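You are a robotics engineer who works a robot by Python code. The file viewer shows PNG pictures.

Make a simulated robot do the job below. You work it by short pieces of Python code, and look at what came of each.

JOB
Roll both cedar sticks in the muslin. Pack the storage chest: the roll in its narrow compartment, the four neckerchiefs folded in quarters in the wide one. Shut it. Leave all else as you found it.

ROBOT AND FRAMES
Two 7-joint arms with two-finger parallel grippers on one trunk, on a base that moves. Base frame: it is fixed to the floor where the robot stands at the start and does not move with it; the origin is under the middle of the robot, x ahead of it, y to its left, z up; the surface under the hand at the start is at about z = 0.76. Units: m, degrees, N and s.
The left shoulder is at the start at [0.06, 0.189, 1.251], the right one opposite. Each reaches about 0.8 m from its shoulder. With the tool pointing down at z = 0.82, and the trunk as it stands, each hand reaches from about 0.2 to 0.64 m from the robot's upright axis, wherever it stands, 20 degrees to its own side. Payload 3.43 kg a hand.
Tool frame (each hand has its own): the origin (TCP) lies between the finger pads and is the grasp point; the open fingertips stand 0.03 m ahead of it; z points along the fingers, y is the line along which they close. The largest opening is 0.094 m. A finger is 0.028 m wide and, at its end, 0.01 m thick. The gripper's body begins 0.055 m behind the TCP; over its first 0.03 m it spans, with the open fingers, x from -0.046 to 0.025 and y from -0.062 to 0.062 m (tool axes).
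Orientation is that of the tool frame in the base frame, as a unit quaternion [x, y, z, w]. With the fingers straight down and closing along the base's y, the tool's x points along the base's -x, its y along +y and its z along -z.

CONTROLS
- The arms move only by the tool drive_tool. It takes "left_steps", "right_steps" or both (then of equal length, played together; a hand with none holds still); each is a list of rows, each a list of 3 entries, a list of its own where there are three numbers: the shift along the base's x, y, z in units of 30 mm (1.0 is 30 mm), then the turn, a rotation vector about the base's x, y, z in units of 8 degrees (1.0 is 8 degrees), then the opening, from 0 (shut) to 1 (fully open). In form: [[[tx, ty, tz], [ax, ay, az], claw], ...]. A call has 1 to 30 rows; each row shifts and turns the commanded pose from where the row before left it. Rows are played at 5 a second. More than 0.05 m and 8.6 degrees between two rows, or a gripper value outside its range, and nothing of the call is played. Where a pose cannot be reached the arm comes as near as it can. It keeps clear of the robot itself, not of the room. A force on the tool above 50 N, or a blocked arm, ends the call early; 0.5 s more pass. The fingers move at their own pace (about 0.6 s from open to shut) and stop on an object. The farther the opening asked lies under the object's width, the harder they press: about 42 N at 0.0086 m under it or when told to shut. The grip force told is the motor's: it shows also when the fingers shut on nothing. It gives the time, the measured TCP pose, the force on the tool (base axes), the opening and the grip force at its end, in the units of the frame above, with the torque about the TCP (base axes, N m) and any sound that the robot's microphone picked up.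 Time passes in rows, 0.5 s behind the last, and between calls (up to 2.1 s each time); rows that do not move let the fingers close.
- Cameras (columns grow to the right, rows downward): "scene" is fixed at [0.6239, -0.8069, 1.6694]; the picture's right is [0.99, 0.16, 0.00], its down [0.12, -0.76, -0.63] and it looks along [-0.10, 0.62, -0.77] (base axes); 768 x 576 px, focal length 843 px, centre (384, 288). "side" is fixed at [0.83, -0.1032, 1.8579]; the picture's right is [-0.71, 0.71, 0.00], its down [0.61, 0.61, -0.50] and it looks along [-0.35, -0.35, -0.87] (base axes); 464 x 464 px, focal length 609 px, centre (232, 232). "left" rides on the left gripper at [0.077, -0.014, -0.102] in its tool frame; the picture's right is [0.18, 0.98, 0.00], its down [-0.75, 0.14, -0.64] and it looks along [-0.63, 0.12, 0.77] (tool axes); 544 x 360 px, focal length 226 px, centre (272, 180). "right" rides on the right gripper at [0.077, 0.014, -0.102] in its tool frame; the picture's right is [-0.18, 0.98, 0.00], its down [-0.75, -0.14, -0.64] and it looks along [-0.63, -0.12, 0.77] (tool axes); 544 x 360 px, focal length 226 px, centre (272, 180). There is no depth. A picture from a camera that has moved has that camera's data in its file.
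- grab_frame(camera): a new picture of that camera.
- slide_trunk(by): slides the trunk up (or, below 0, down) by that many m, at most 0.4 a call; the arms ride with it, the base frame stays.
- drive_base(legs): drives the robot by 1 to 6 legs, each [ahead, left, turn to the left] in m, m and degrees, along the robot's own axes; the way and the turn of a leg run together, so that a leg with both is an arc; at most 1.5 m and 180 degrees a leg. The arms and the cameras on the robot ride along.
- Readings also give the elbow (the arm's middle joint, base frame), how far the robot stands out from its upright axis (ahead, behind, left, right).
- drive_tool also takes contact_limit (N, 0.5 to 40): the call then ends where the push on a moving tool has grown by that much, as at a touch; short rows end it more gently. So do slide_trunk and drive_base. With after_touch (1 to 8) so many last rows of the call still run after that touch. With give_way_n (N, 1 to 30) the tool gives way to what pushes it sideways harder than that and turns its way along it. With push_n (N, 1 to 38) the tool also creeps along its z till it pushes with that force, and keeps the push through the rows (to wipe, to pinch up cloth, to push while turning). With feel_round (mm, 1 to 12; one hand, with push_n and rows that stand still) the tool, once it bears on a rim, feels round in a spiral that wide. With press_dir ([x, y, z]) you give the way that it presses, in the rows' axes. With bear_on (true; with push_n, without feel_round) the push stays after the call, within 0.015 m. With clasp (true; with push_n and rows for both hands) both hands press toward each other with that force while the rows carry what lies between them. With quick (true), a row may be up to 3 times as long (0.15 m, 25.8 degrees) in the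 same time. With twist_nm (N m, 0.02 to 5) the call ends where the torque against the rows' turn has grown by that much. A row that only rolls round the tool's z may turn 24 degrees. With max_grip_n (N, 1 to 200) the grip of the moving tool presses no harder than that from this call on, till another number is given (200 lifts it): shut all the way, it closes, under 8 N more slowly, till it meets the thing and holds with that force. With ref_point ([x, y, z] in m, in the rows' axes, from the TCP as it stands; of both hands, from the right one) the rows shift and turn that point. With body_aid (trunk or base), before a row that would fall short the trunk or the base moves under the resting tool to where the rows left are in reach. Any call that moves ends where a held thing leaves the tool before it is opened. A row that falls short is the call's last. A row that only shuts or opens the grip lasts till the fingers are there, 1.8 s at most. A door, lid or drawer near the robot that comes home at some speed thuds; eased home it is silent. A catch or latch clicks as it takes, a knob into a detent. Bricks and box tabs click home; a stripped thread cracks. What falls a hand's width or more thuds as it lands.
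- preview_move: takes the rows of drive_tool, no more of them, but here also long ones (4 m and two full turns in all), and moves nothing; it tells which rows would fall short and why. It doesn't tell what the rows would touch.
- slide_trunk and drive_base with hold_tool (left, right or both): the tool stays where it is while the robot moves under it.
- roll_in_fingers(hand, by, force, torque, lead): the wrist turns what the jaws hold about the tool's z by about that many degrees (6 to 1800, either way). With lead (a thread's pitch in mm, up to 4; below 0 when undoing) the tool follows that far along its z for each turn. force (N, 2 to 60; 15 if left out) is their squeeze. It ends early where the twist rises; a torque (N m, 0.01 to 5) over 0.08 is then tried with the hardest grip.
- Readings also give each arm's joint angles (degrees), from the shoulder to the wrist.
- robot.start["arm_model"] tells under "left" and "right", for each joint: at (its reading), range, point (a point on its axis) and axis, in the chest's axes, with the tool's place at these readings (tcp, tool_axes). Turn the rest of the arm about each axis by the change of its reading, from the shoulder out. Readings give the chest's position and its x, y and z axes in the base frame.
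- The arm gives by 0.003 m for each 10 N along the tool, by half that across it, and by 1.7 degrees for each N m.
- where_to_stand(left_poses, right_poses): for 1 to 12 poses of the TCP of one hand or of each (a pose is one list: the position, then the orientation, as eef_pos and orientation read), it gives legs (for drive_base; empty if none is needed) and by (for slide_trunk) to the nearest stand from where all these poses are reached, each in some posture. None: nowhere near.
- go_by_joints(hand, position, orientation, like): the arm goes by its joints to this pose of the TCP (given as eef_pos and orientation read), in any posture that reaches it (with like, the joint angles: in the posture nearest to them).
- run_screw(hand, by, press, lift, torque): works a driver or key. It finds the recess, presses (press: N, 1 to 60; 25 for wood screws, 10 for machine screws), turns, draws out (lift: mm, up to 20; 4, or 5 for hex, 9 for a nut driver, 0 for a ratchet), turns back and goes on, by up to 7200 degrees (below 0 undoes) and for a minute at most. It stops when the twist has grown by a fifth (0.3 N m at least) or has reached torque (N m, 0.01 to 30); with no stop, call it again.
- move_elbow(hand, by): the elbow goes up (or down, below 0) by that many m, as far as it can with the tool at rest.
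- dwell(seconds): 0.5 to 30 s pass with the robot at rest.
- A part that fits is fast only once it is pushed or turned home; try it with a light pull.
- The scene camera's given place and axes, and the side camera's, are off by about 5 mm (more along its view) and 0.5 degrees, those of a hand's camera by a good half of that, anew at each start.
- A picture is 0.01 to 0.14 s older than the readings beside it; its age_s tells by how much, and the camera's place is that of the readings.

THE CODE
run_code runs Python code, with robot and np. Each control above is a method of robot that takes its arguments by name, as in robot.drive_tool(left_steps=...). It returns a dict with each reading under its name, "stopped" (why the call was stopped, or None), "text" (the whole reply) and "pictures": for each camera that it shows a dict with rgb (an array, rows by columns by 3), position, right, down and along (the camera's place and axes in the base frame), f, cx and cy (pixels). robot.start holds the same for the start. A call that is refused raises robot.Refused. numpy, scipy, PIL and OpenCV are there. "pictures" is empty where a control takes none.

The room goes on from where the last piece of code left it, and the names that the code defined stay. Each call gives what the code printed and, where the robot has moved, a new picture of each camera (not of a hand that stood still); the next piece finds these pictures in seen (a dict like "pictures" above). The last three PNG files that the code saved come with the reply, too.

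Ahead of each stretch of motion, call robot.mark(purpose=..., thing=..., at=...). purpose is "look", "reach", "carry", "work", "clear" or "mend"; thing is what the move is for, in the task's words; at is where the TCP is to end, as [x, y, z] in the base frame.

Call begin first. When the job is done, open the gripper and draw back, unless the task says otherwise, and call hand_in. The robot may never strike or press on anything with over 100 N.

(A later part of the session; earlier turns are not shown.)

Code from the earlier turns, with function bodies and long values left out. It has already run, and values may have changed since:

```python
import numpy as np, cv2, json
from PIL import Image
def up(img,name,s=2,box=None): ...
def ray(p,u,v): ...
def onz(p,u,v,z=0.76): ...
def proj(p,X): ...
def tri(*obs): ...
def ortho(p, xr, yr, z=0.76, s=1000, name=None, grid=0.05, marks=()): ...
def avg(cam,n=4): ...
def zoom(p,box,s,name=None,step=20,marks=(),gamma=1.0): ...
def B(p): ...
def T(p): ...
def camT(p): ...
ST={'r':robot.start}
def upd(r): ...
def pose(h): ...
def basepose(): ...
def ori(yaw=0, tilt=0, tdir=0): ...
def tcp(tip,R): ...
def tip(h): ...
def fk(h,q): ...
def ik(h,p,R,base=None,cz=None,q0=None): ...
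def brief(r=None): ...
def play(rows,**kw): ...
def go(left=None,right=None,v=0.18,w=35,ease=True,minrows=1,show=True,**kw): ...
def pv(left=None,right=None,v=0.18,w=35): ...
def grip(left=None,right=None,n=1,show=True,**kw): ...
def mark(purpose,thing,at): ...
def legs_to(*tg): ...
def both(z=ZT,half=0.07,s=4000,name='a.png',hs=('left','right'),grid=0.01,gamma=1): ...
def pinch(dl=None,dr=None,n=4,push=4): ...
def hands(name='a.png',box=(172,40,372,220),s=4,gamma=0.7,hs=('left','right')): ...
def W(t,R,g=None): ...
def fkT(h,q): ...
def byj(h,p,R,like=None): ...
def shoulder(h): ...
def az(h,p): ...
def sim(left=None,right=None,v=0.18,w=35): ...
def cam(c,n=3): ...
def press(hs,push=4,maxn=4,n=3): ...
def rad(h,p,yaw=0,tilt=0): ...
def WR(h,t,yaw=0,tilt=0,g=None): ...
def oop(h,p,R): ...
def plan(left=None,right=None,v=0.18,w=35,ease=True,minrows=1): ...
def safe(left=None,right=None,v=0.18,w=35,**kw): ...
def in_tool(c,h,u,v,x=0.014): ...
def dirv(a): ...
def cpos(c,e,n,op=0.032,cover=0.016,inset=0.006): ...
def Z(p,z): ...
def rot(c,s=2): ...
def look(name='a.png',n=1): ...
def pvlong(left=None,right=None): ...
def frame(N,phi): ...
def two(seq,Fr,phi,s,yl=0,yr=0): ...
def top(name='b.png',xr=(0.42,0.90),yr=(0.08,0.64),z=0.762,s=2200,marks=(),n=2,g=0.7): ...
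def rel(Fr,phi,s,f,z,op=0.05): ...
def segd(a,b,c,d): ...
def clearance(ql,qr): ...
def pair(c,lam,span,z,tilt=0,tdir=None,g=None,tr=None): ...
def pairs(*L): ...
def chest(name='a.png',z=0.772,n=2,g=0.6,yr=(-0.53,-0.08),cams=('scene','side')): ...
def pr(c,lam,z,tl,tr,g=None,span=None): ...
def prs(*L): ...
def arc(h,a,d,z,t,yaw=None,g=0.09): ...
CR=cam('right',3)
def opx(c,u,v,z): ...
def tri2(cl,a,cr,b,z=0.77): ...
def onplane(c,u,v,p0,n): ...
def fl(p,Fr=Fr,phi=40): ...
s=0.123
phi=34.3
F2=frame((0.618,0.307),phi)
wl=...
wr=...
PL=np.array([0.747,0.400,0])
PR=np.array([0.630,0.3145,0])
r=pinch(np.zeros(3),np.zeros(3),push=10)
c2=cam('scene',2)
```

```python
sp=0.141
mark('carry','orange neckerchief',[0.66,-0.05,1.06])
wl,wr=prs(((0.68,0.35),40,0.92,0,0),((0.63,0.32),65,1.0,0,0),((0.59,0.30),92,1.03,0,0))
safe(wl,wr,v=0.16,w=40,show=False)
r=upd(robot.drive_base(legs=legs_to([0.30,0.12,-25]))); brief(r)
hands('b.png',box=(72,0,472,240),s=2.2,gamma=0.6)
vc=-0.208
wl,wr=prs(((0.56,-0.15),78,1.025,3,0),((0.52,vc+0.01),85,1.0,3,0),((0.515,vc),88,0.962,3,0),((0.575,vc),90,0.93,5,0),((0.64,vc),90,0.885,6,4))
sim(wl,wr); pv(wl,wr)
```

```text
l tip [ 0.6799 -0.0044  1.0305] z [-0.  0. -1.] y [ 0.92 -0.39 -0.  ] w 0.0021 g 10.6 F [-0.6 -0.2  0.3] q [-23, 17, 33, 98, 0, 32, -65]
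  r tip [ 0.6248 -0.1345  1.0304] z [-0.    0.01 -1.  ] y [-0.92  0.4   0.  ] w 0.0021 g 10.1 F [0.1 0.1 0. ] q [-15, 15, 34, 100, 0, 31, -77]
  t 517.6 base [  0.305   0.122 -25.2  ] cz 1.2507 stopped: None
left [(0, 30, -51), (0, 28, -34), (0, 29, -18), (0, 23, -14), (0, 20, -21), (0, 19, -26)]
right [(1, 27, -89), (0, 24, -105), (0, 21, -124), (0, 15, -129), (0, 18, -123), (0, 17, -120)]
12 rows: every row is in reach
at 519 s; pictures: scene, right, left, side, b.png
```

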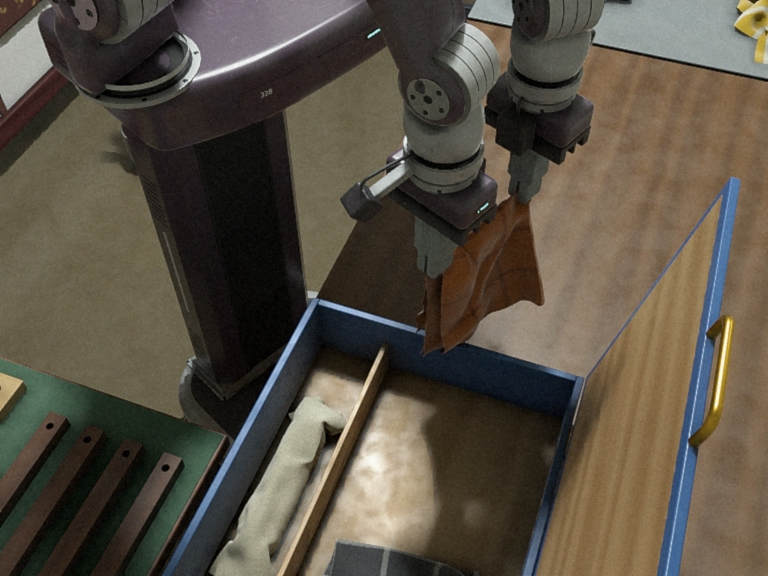

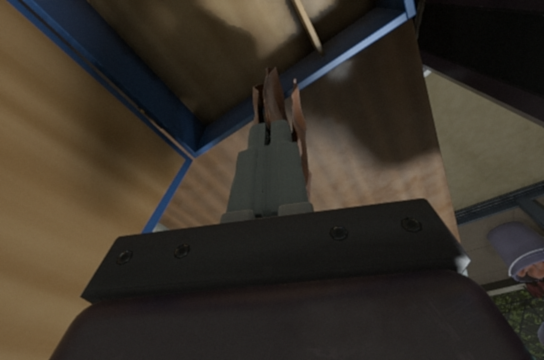

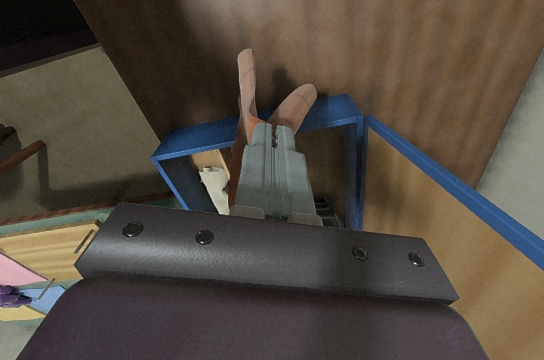

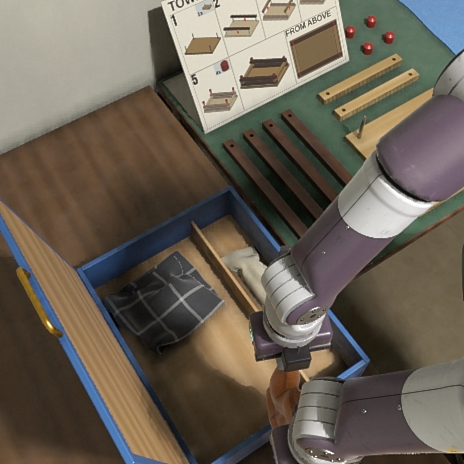

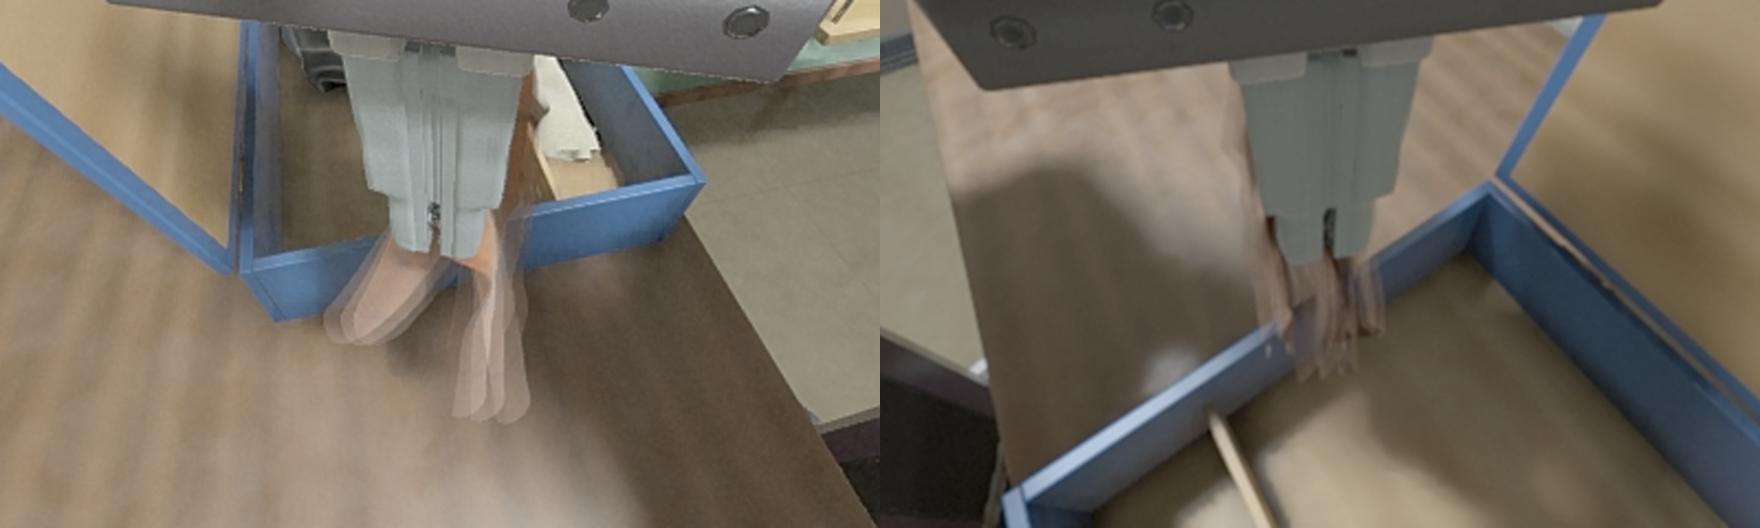

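```python
vc=-0.224
wl,wr=prs(((0.56,-0.16),78,1.035,3,0),((0.52,vc),85,1.015,3,0),((0.513,vc),88,0.962,3,0),((0.575,vc),90,0.93,5,0),((0.64,vc),90,0.885,6,4))
mark('carry','orange neckerchief',[0.738,vc,0.815])
safe(wl,wr,v=[0.16,0.12,0.1,0.12,0.12],w=35)
hands('a.png',box=(72,0,472,260),s=2,gamma=0.5)
```

```text
l tip [ 0.64   -0.1536  0.885 ] z [ 0.04 -0.1  -0.99] y [1.   0.   0.04] w 0.0021 g 10.9 F [-0.5 -0.3 -0.1] q [-39, 50, 32, 71, 0, 22, -26]
  r tip [ 0.64   -0.2948  0.8846] z [ 0.06 -0.03 -1.  ] y [-1.   -0.   -0.06] w 0.0021 g 9.7 F [-0.2  0.3  0.3] q [6, 44, 37, 77, 0, 18, -121]
  t 524.0 base [  0.305   0.122 -25.2  ] cz 1.2506 stopped: None
  >> left joints allow a turn about the tool's z of: [140.0, -190.0] | right joints allow a turn about the tool's z of: [290.0, -50.0]
at 524 s; pictures: scene, right, left, side, a.png
```

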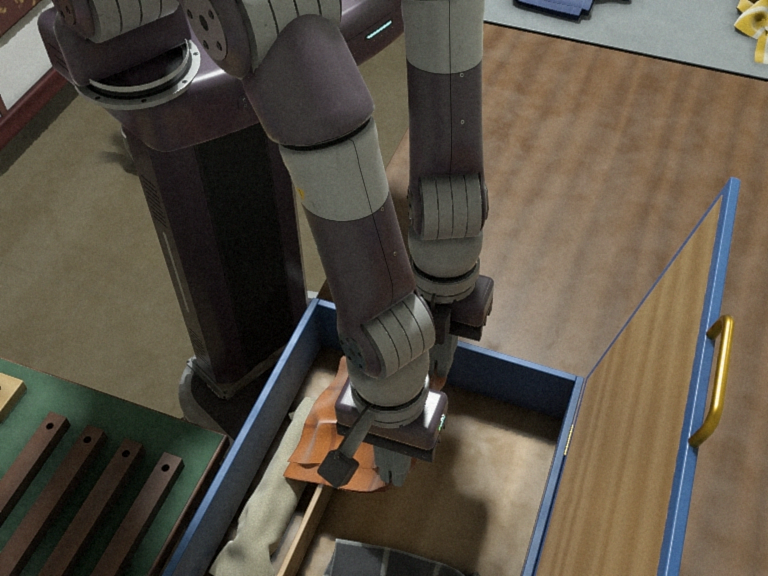

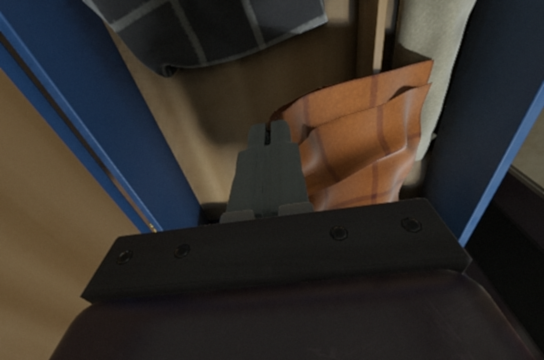

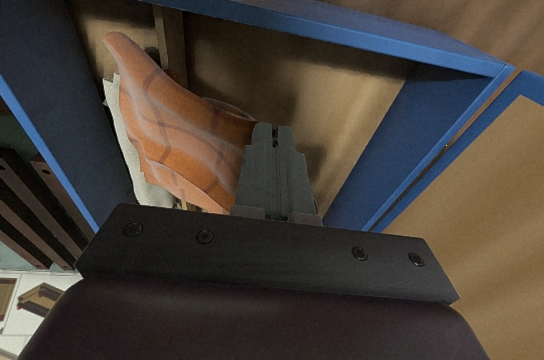

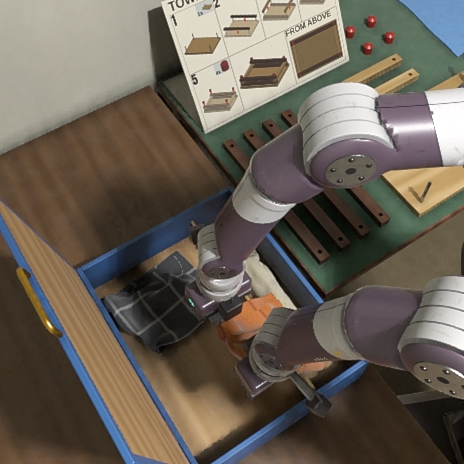

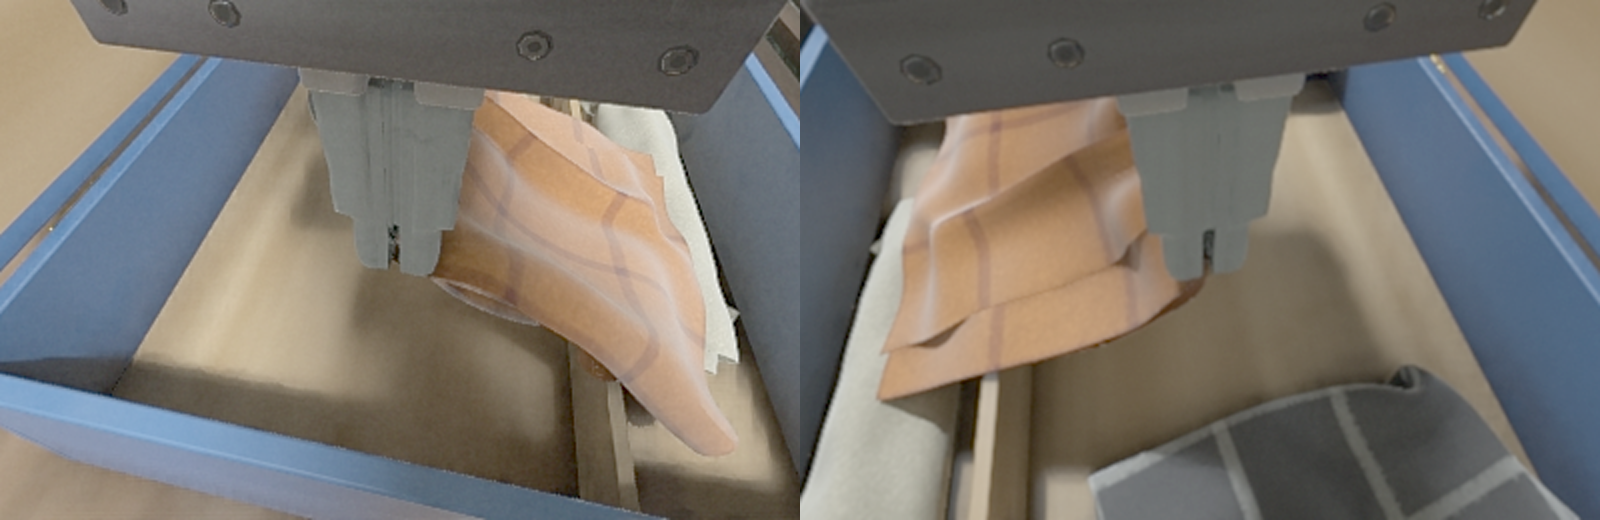

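```python
vc=-0.217
wl,wr=prs(((0.69,-0.221),90,0.855,9,7),((0.728,vc),90,0.82,12,11),((0.742,vc),90,0.787,14,13))
safe(wl,wr,v=0.08,w=35)
hands('a.png',box=(22,0,522,260),s=1.7,gamma=0.5)
```

```text
l tip [ 0.7424 -0.1454  0.7868] z [ 0.14 -0.19 -0.97] y [0.99 0.01 0.14] w 0.0021 g 10.8 F [-0.4 -0.1  0. ] q [-28, 71, 28, 53, 0, 13, -37]
  r tip [ 0.742  -0.2872  0.7872] z [ 0.2  -0.1  -0.97] y [-0.98 -0.01 -0.2 ] w 0.0021 g 9.8 F [-0.3  0.4  1.5] q [-1, 71, 29, 52, -1, 15, -114]
  t 526.6 base [  0.305   0.122 -25.2  ] cz 1.2506 stopped: None
  >> left joints allow a turn about the tool's z of: [130.0, -210.0] | right joints allow a turn about the tool's z of: [280.0, -60.0]
at 527 s; pictures: scene, right, left, side, a.png
```

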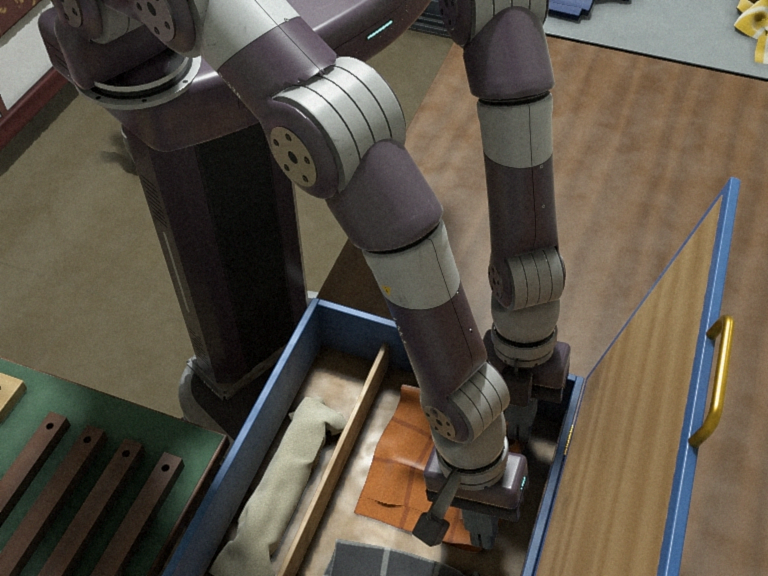

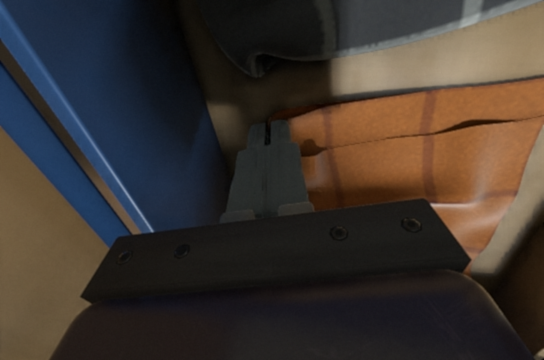

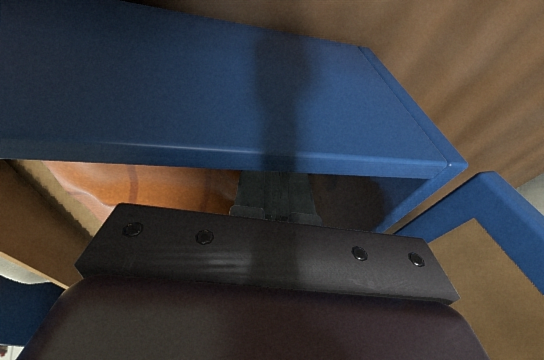

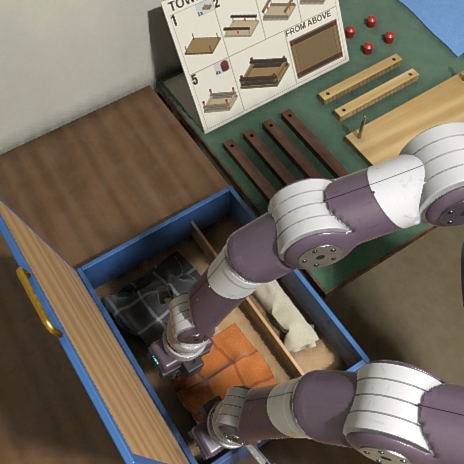

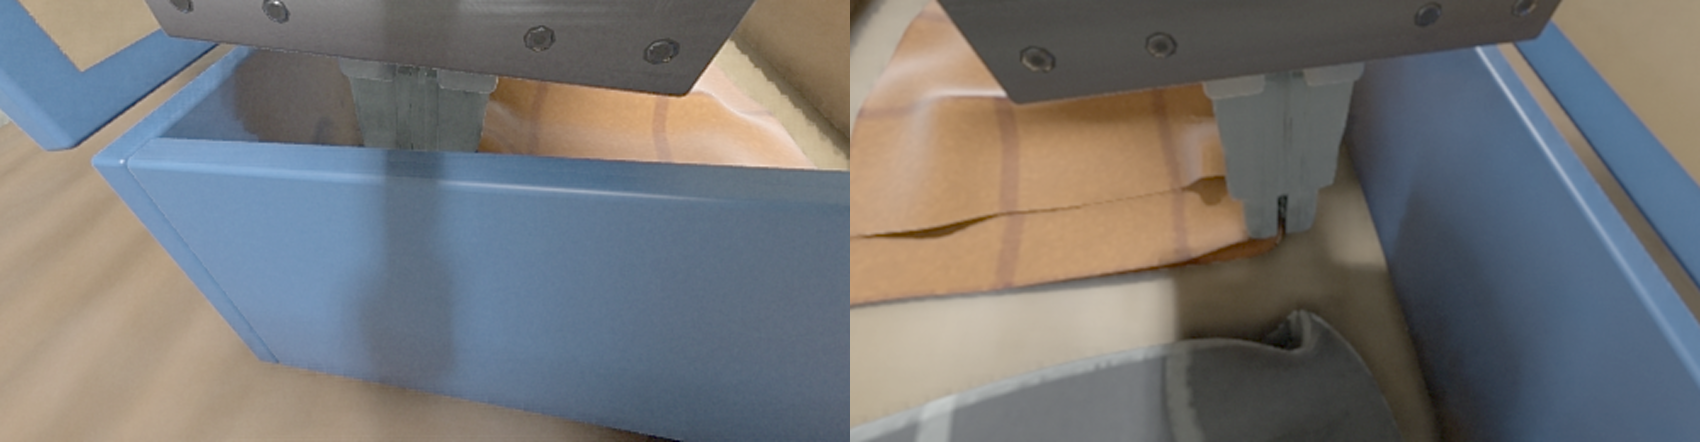

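```python
mark('clear','orange neckerchief',[0.64,-0.05,1.05])
wl,wr=prs(((0.748,vc),90,0.791,14,13,0.030),((0.743,vc),90,0.835,13,12,0.034),((0.68,vc+0.02),88,0.95,6,4,0.045,0.17))
wl.append(WR('left',[0.695,0.083,1.03],-40,0,0.07)); wr.append(WR('right',[0.585,-0.152,1.03],-10,0,0.07))
safe(wl,wr,v=[0.015,0.08,0.16,0.22],w=55)
chest('a.png')
cs=cam('scene',1); print(onz(cs,152,172,0.0), onz(cs,0,150,0.0), onz(cs,165,0,0.0))
print(onz(CR,544-1020/2.5,360-(1230-625)/2.5,0.0), onz(CR,544-985/2.5,360-(950-625)/2.5,0.76))
```

```text
l tip [0.6951 0.0835 1.0307] z [ 0.  0. -1.] y [0.64 0.77 0.  ] w 0.0699 g 0.0 F [-0.5 -0.2  0.2] q [-10, 9, 37, 108, 0, 26, -4]
  r tip [ 0.5846 -0.1519  1.03  ] z [ 0. -0. -1.] y [ 0.17  0.98 -0.  ] w 0.0689 g 0.1 F [-0.2  0.3  0.1] q [-11, 9, 38, 106, 0, 27, -4]
  t 532.2 base [  0.305   0.122 -25.2  ] cz 1.2506 stopped: None
  >> left joints allow a turn about the tool's z of: [160.0, -170.0] | right joints allow a turn about the tool's z of: [170.0, -160.0]
[-0.4815  0.7772  0.    ] [-0.95    0.7046  0.    ] [-0.8898  1.5705  0.    ]
[-2.5675 -1.246   0.    ] [6.9835 4.6674 0.76  ]
at 532 s; pictures: scene, right, left, side, a.png
```

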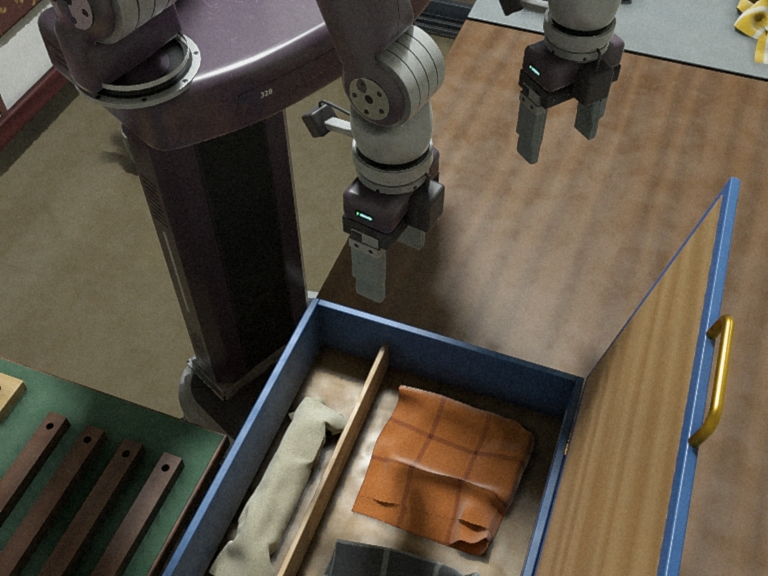

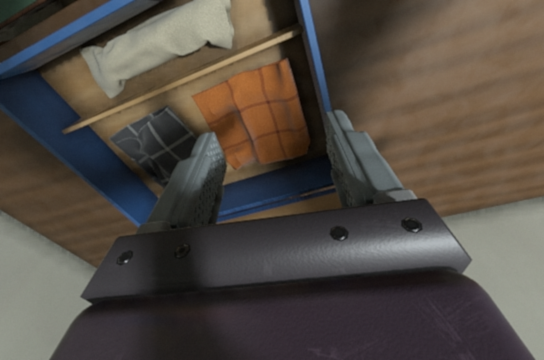

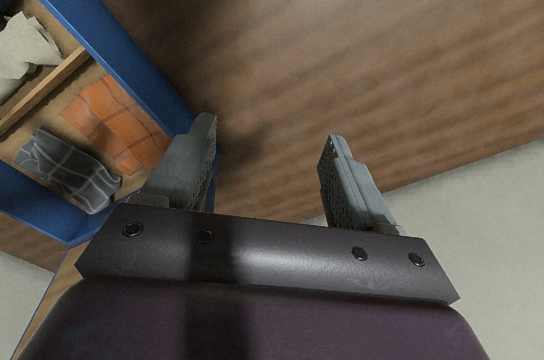

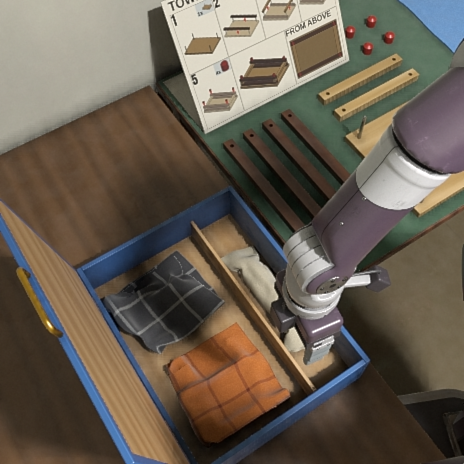

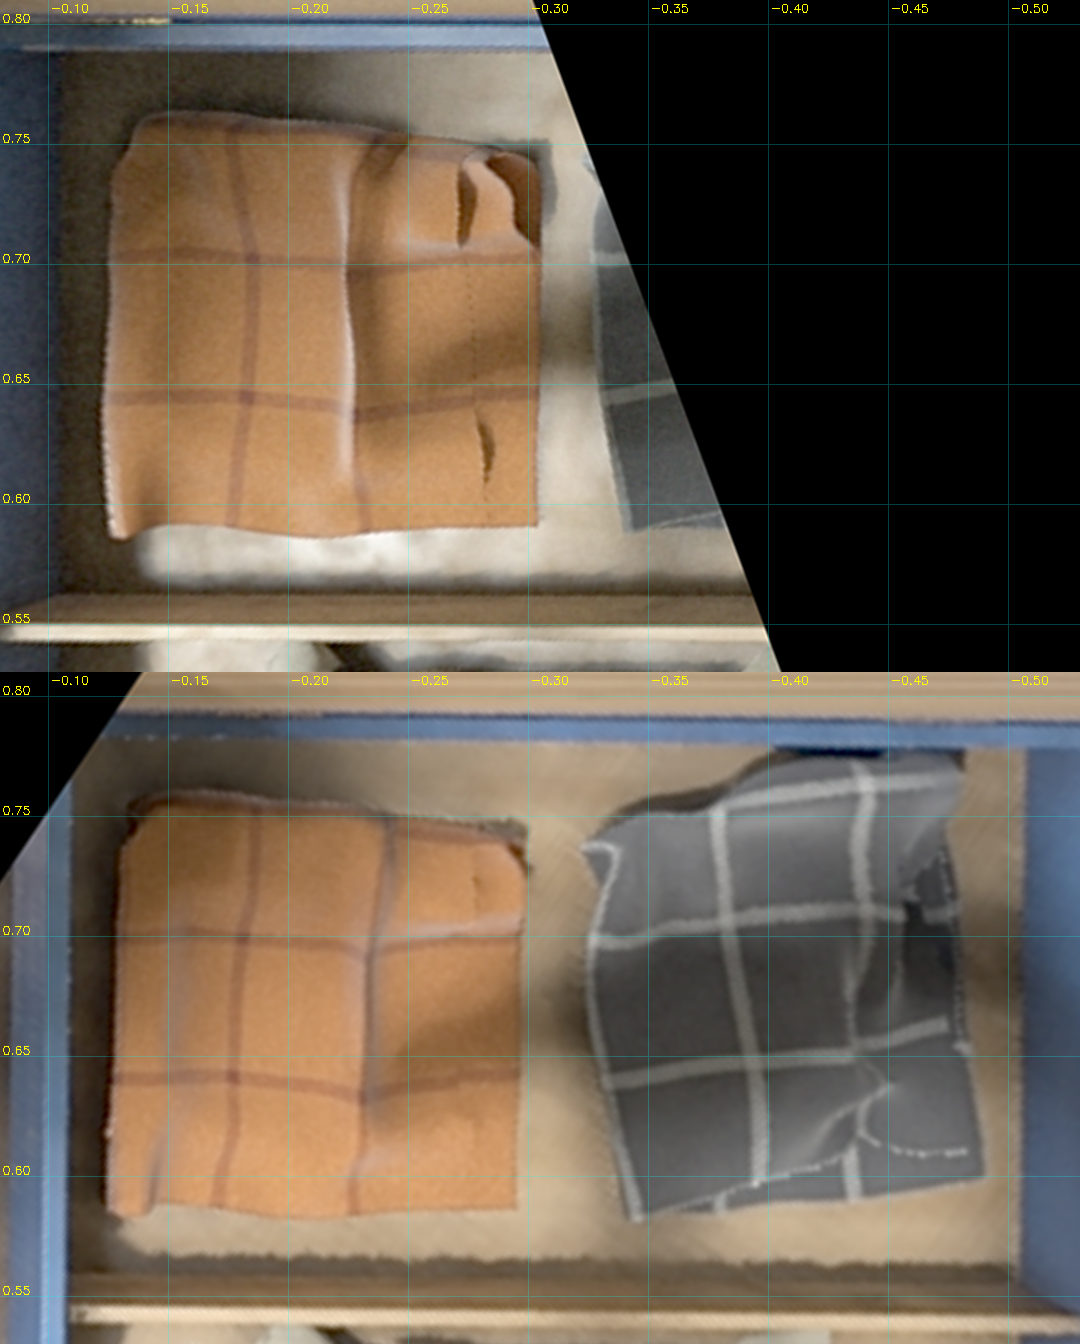

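```python
print(onz(CR,148,120,0.76), onz(CR,130,2,0.0), onz(CR,148,0,0.0))
mark('reach','green neckerchief',[-0.73,-0.27,1.06])
L=legs_to([-0.10,0.16,-70],[-0.60,0.06,-90]); print(L)
r=upd(robot.drive_base(legs=L)); brief(r)
def gt(name='a.png',xr=(-0.95,-0.40),yr=(-0.92,-0.22),z=0.77,s=1500,hs=('left','right'),g=0.7,grid=0.05):
    ims=[]
    for h in hs:
        c=cam(h); c['rgb']=(255*(c['rgb']/255.)**g).astype(np.uint8)
        ims.append(ortho(c,xr,yr,z=z,s=s,grid=grid))
    Image.fromarray(np.vstack(ims)).save(name)
gt(); look('b.png',3)
```

```text
[-0.8467 -0.267   0.76  ] [-0.9516 -0.2924  0.    ] [-0.8595 -0.3457  0.    ]
[[-0.3090660221482907, -0.2803909609234477, -44.8], [0.01171607796110766, -0.5123659953240641, -20.0]]
  l tip [-0.4782 -0.3129  1.0304] z [ 0. -0. -1.] y [ 0.97 -0.26  0.  ] w 0.0699 g 0.0 F [-0.3  0.5  0.1] q [-10, 9, 37, 108, 0, 26, -4]
  r tip [-0.7375 -0.3136  1.0299] z [-0. -0. -1.] y [ 0.96  0.27 -0.  ] w 0.0689 g 0.2 F [-0.   0.1  0.1] q [-11, 9, 38, 106, 0, 27, -4]
  t 537.8 base [ -0.61    0.061 -89.8  ] cz 1.2507 stopped: None
at 538 s; pictures: scene, right, left, side, a.png, b.png
```

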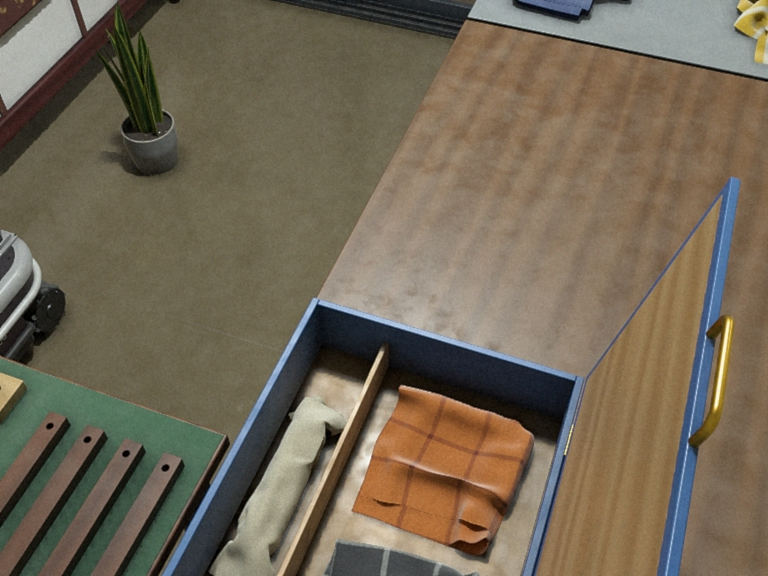

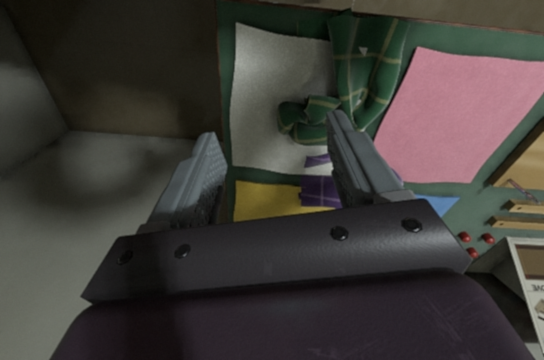

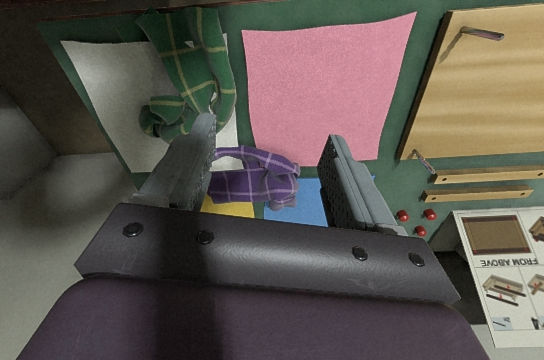

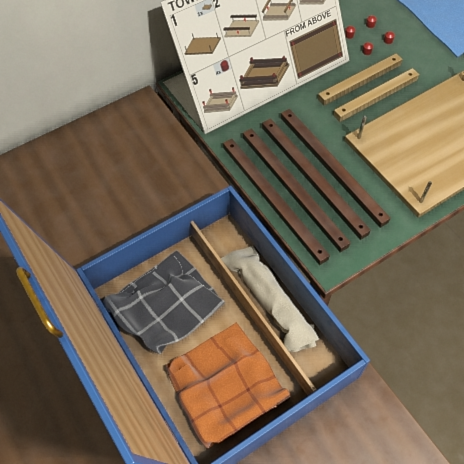

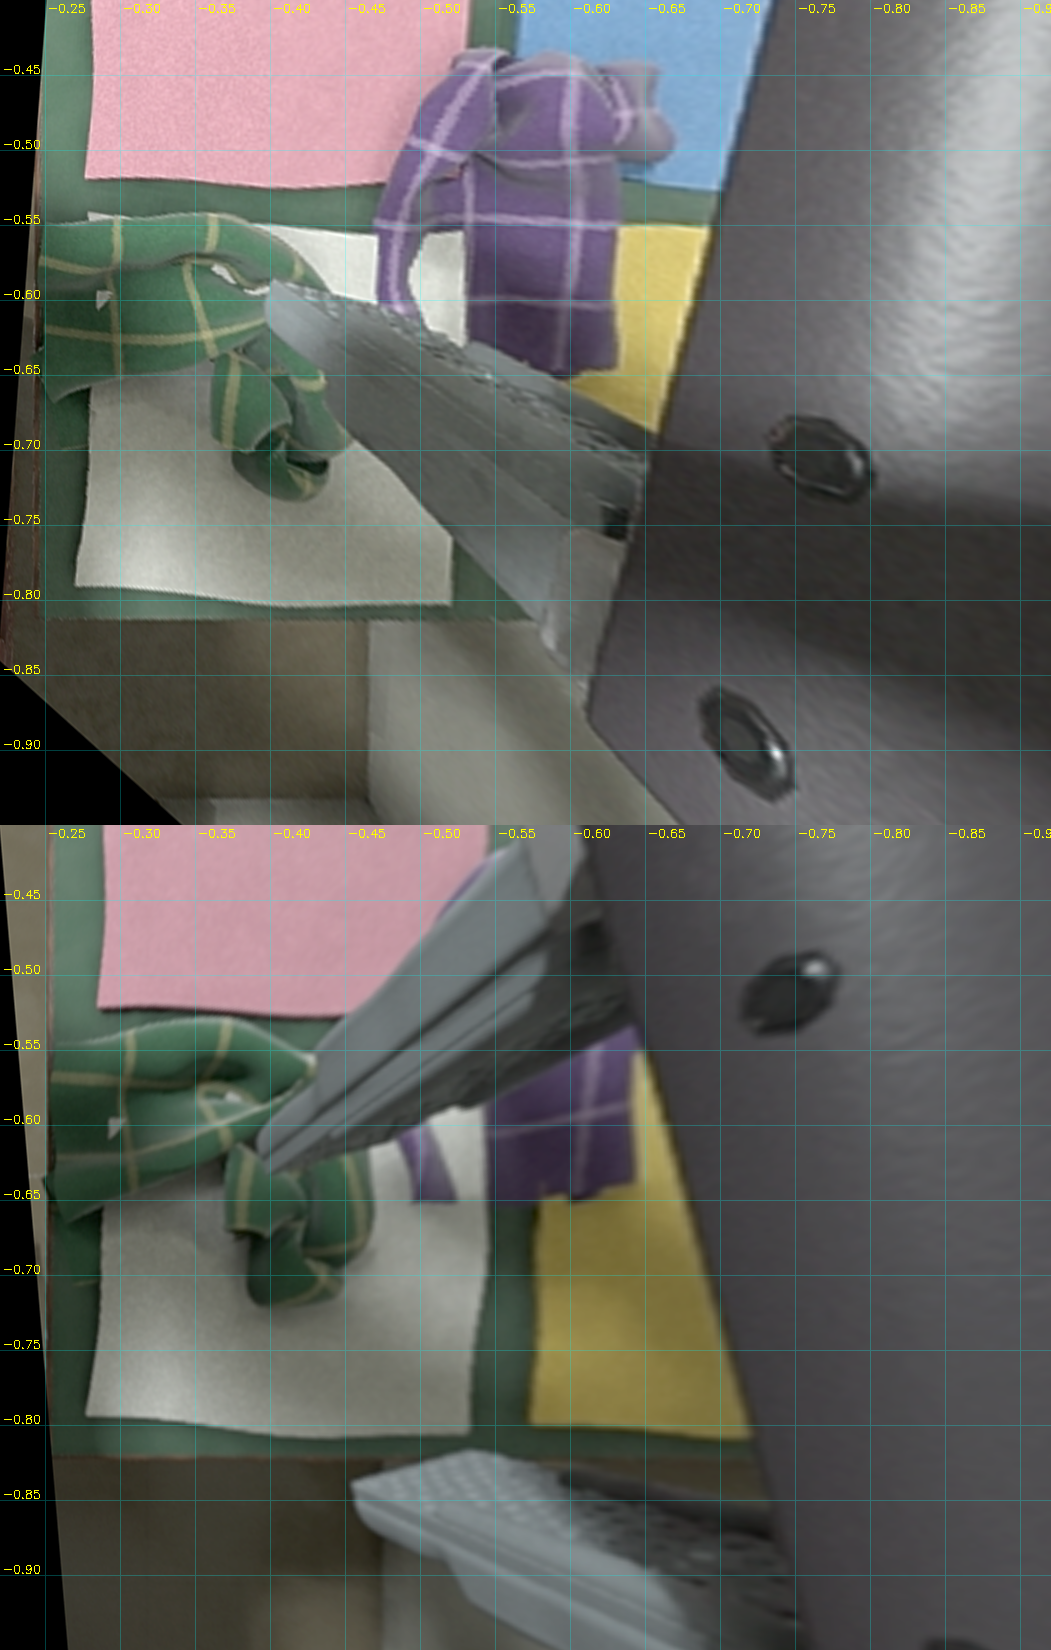

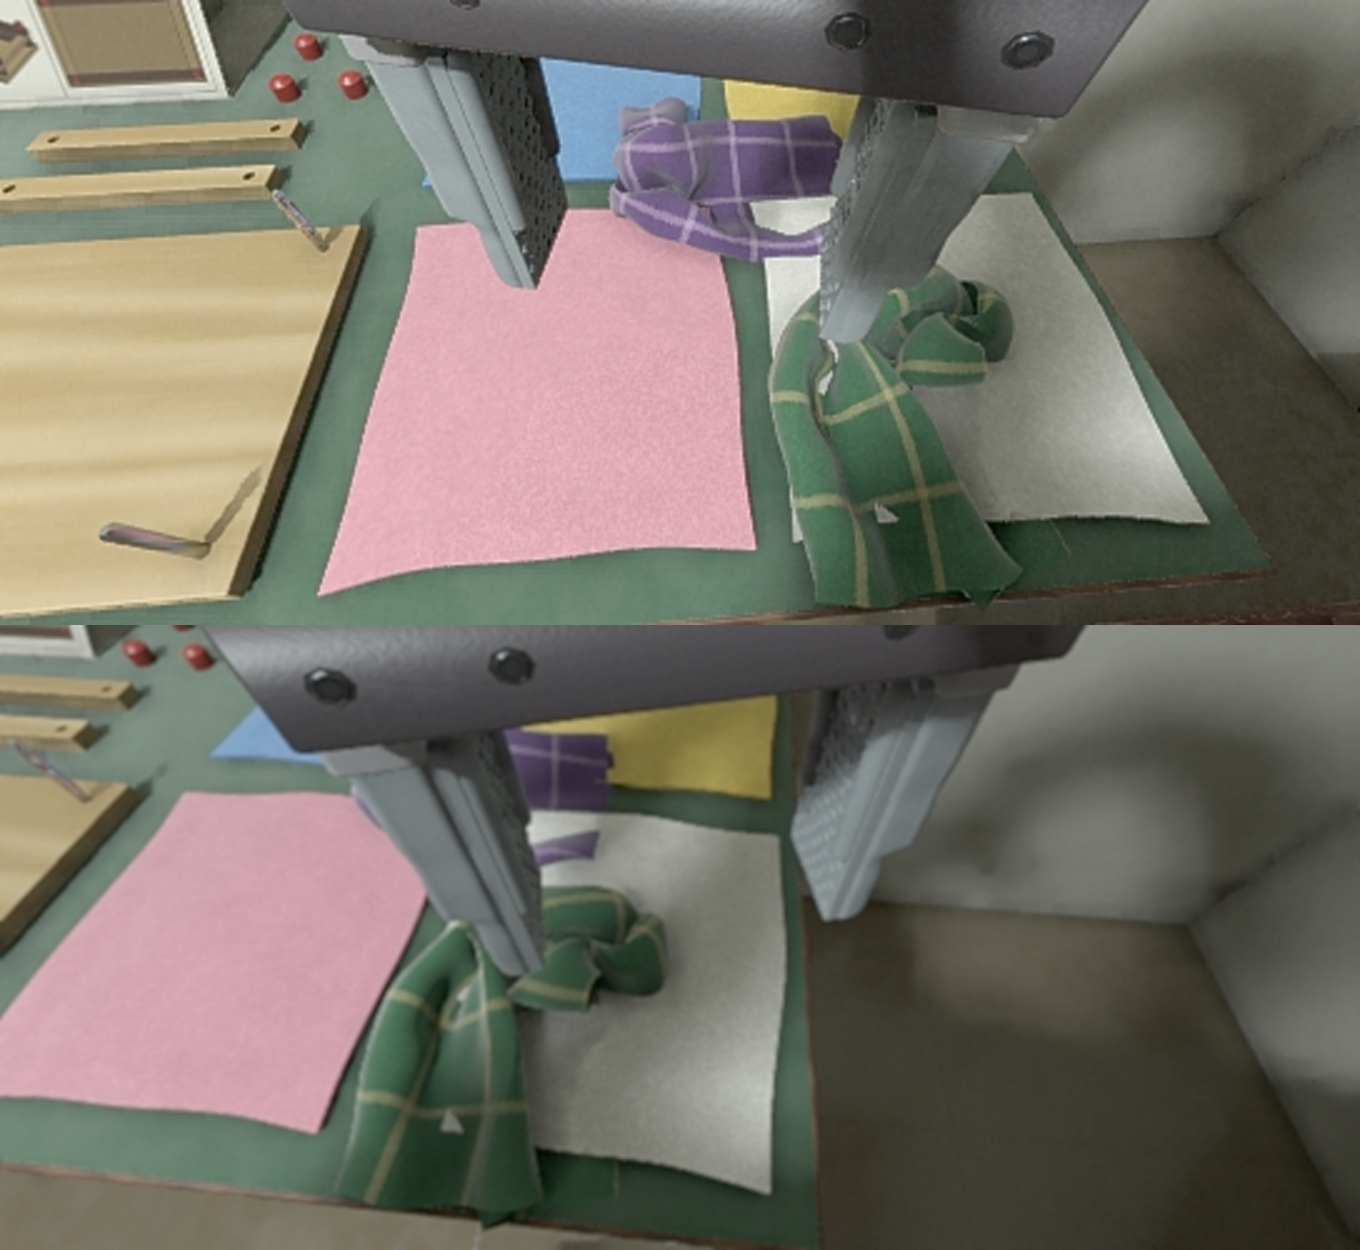

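```python
mark('reach','green neckerchief',[-0.70,-0.29,0.88])
safe([WR('left',[-0.535,-0.33,0.90],-100,0,0.08)],[WR('right',[-0.71,-0.32,0.89],-80,0,0.08)],v=0.15)
ims=[]
for h in ('left','right'):
    c=cam(h,6); c['rgb']=(255*(c['rgb']/255.)**0.5).astype(np.uint8)
    ims.append(ortho(c,(-0.80,-0.50),(-0.50,-0.22),z=0.765,s=3000,grid=0.05))
Image.fromarray(np.hstack(ims)).save('a.png')
hands('b.png',box=(72,0,472,220),s=2.3,gamma=0.5)
```

```text
l tip [-0.5345 -0.33    0.8997] z [ 0.  0. -1.] y [ 0.98 -0.18  0.  ] w 0.08 g 0.0 F [-0.3  0.1  0. ] q [-19, 33, 42, 91, -1, 14, 10]
  r tip [-0.7093 -0.3202  0.8904] z [-0.  0. -1.] y [ 0.99  0.17 -0.  ] w 0.0798 g 0.1 F [0.  0.3 0.3] q [-16, 32, 46, 92, -1, 11, 7]
  t 539.5 base [ -0.61    0.061 -89.8  ] cz 1.2508 stopped: None
  >> left joints allow a turn about the tool's z of: [180.0, -160.0] | right joints allow a turn about the tool's z of: [160.0, -180.0]
at 539 s; pictures: scene, right, left, side, a.png, b.png
```

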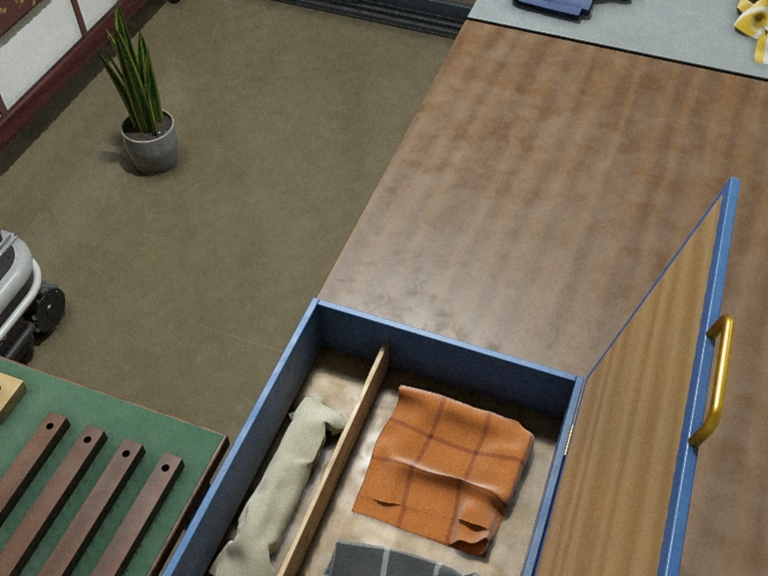

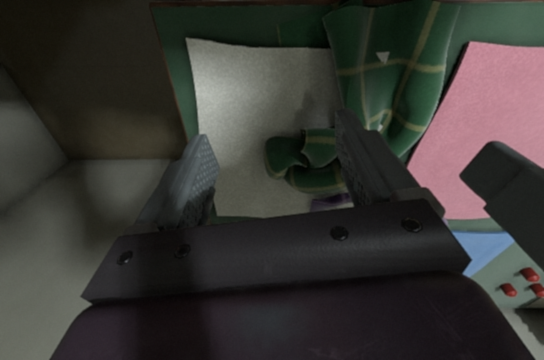

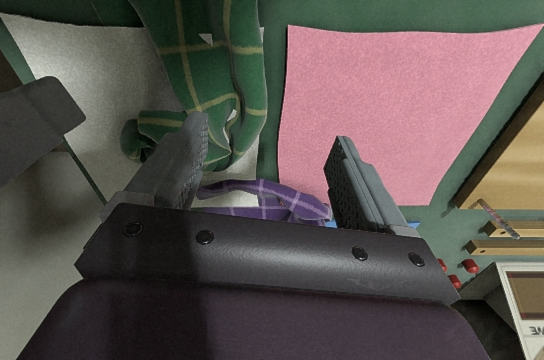

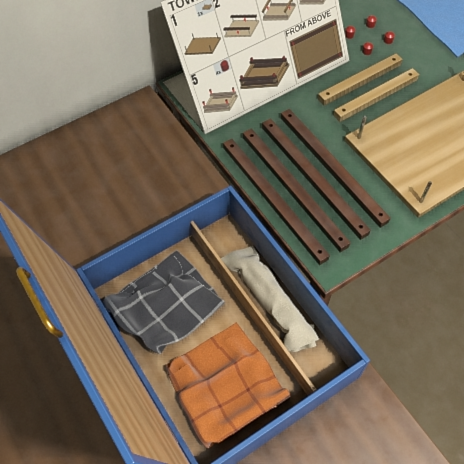

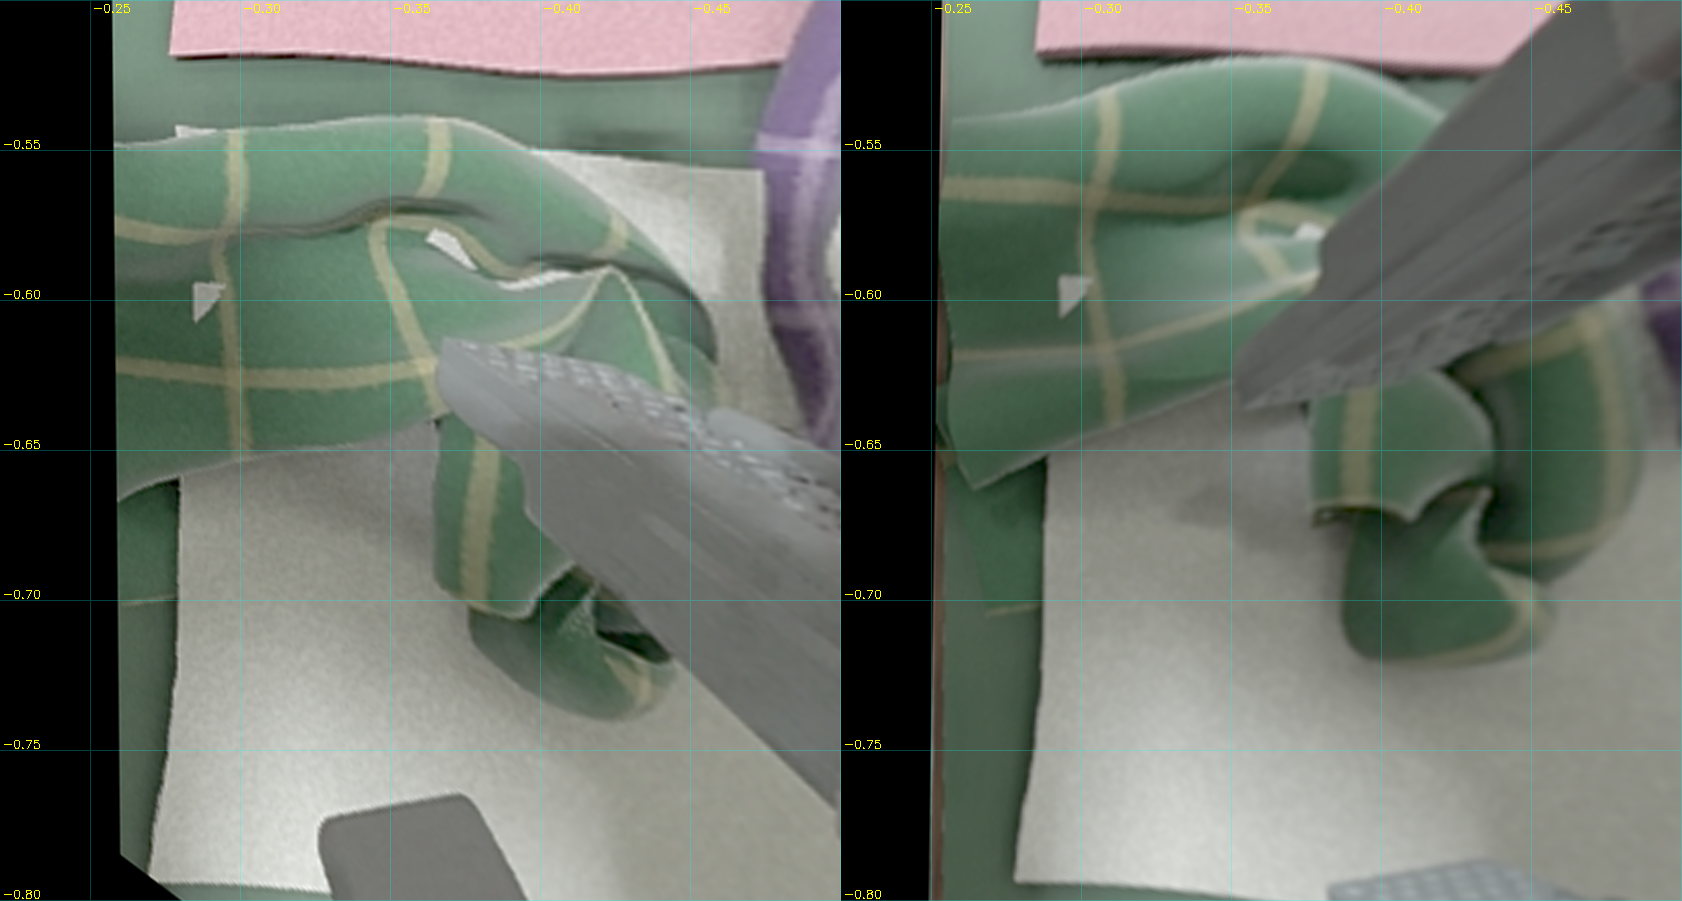

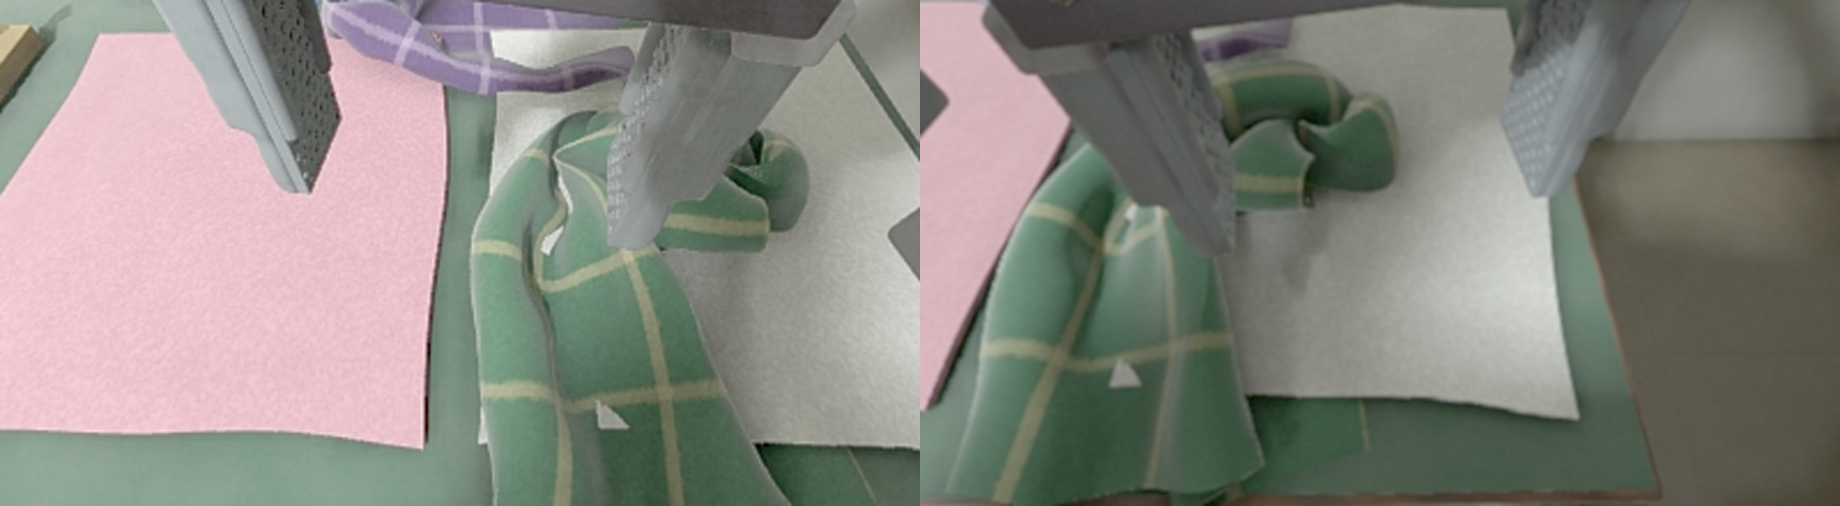

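```python
c=cam('right',10)
im=c['rgb'][0:80,230:400].astype(np.float32)
lo=np.percentile(im,1); hi=np.percentile(im,75)
im=np.clip((im-lo)/(hi-lo),0,1)**0.8*255
Image.fromarray(cv2.resize(im[::-1,::-1].astype(np.uint8),None,fx=8,fy=8,interpolation=cv2.INTER_CUBIC)).save('a.png')
```

```text
at 539 s; pictures: a.png
```

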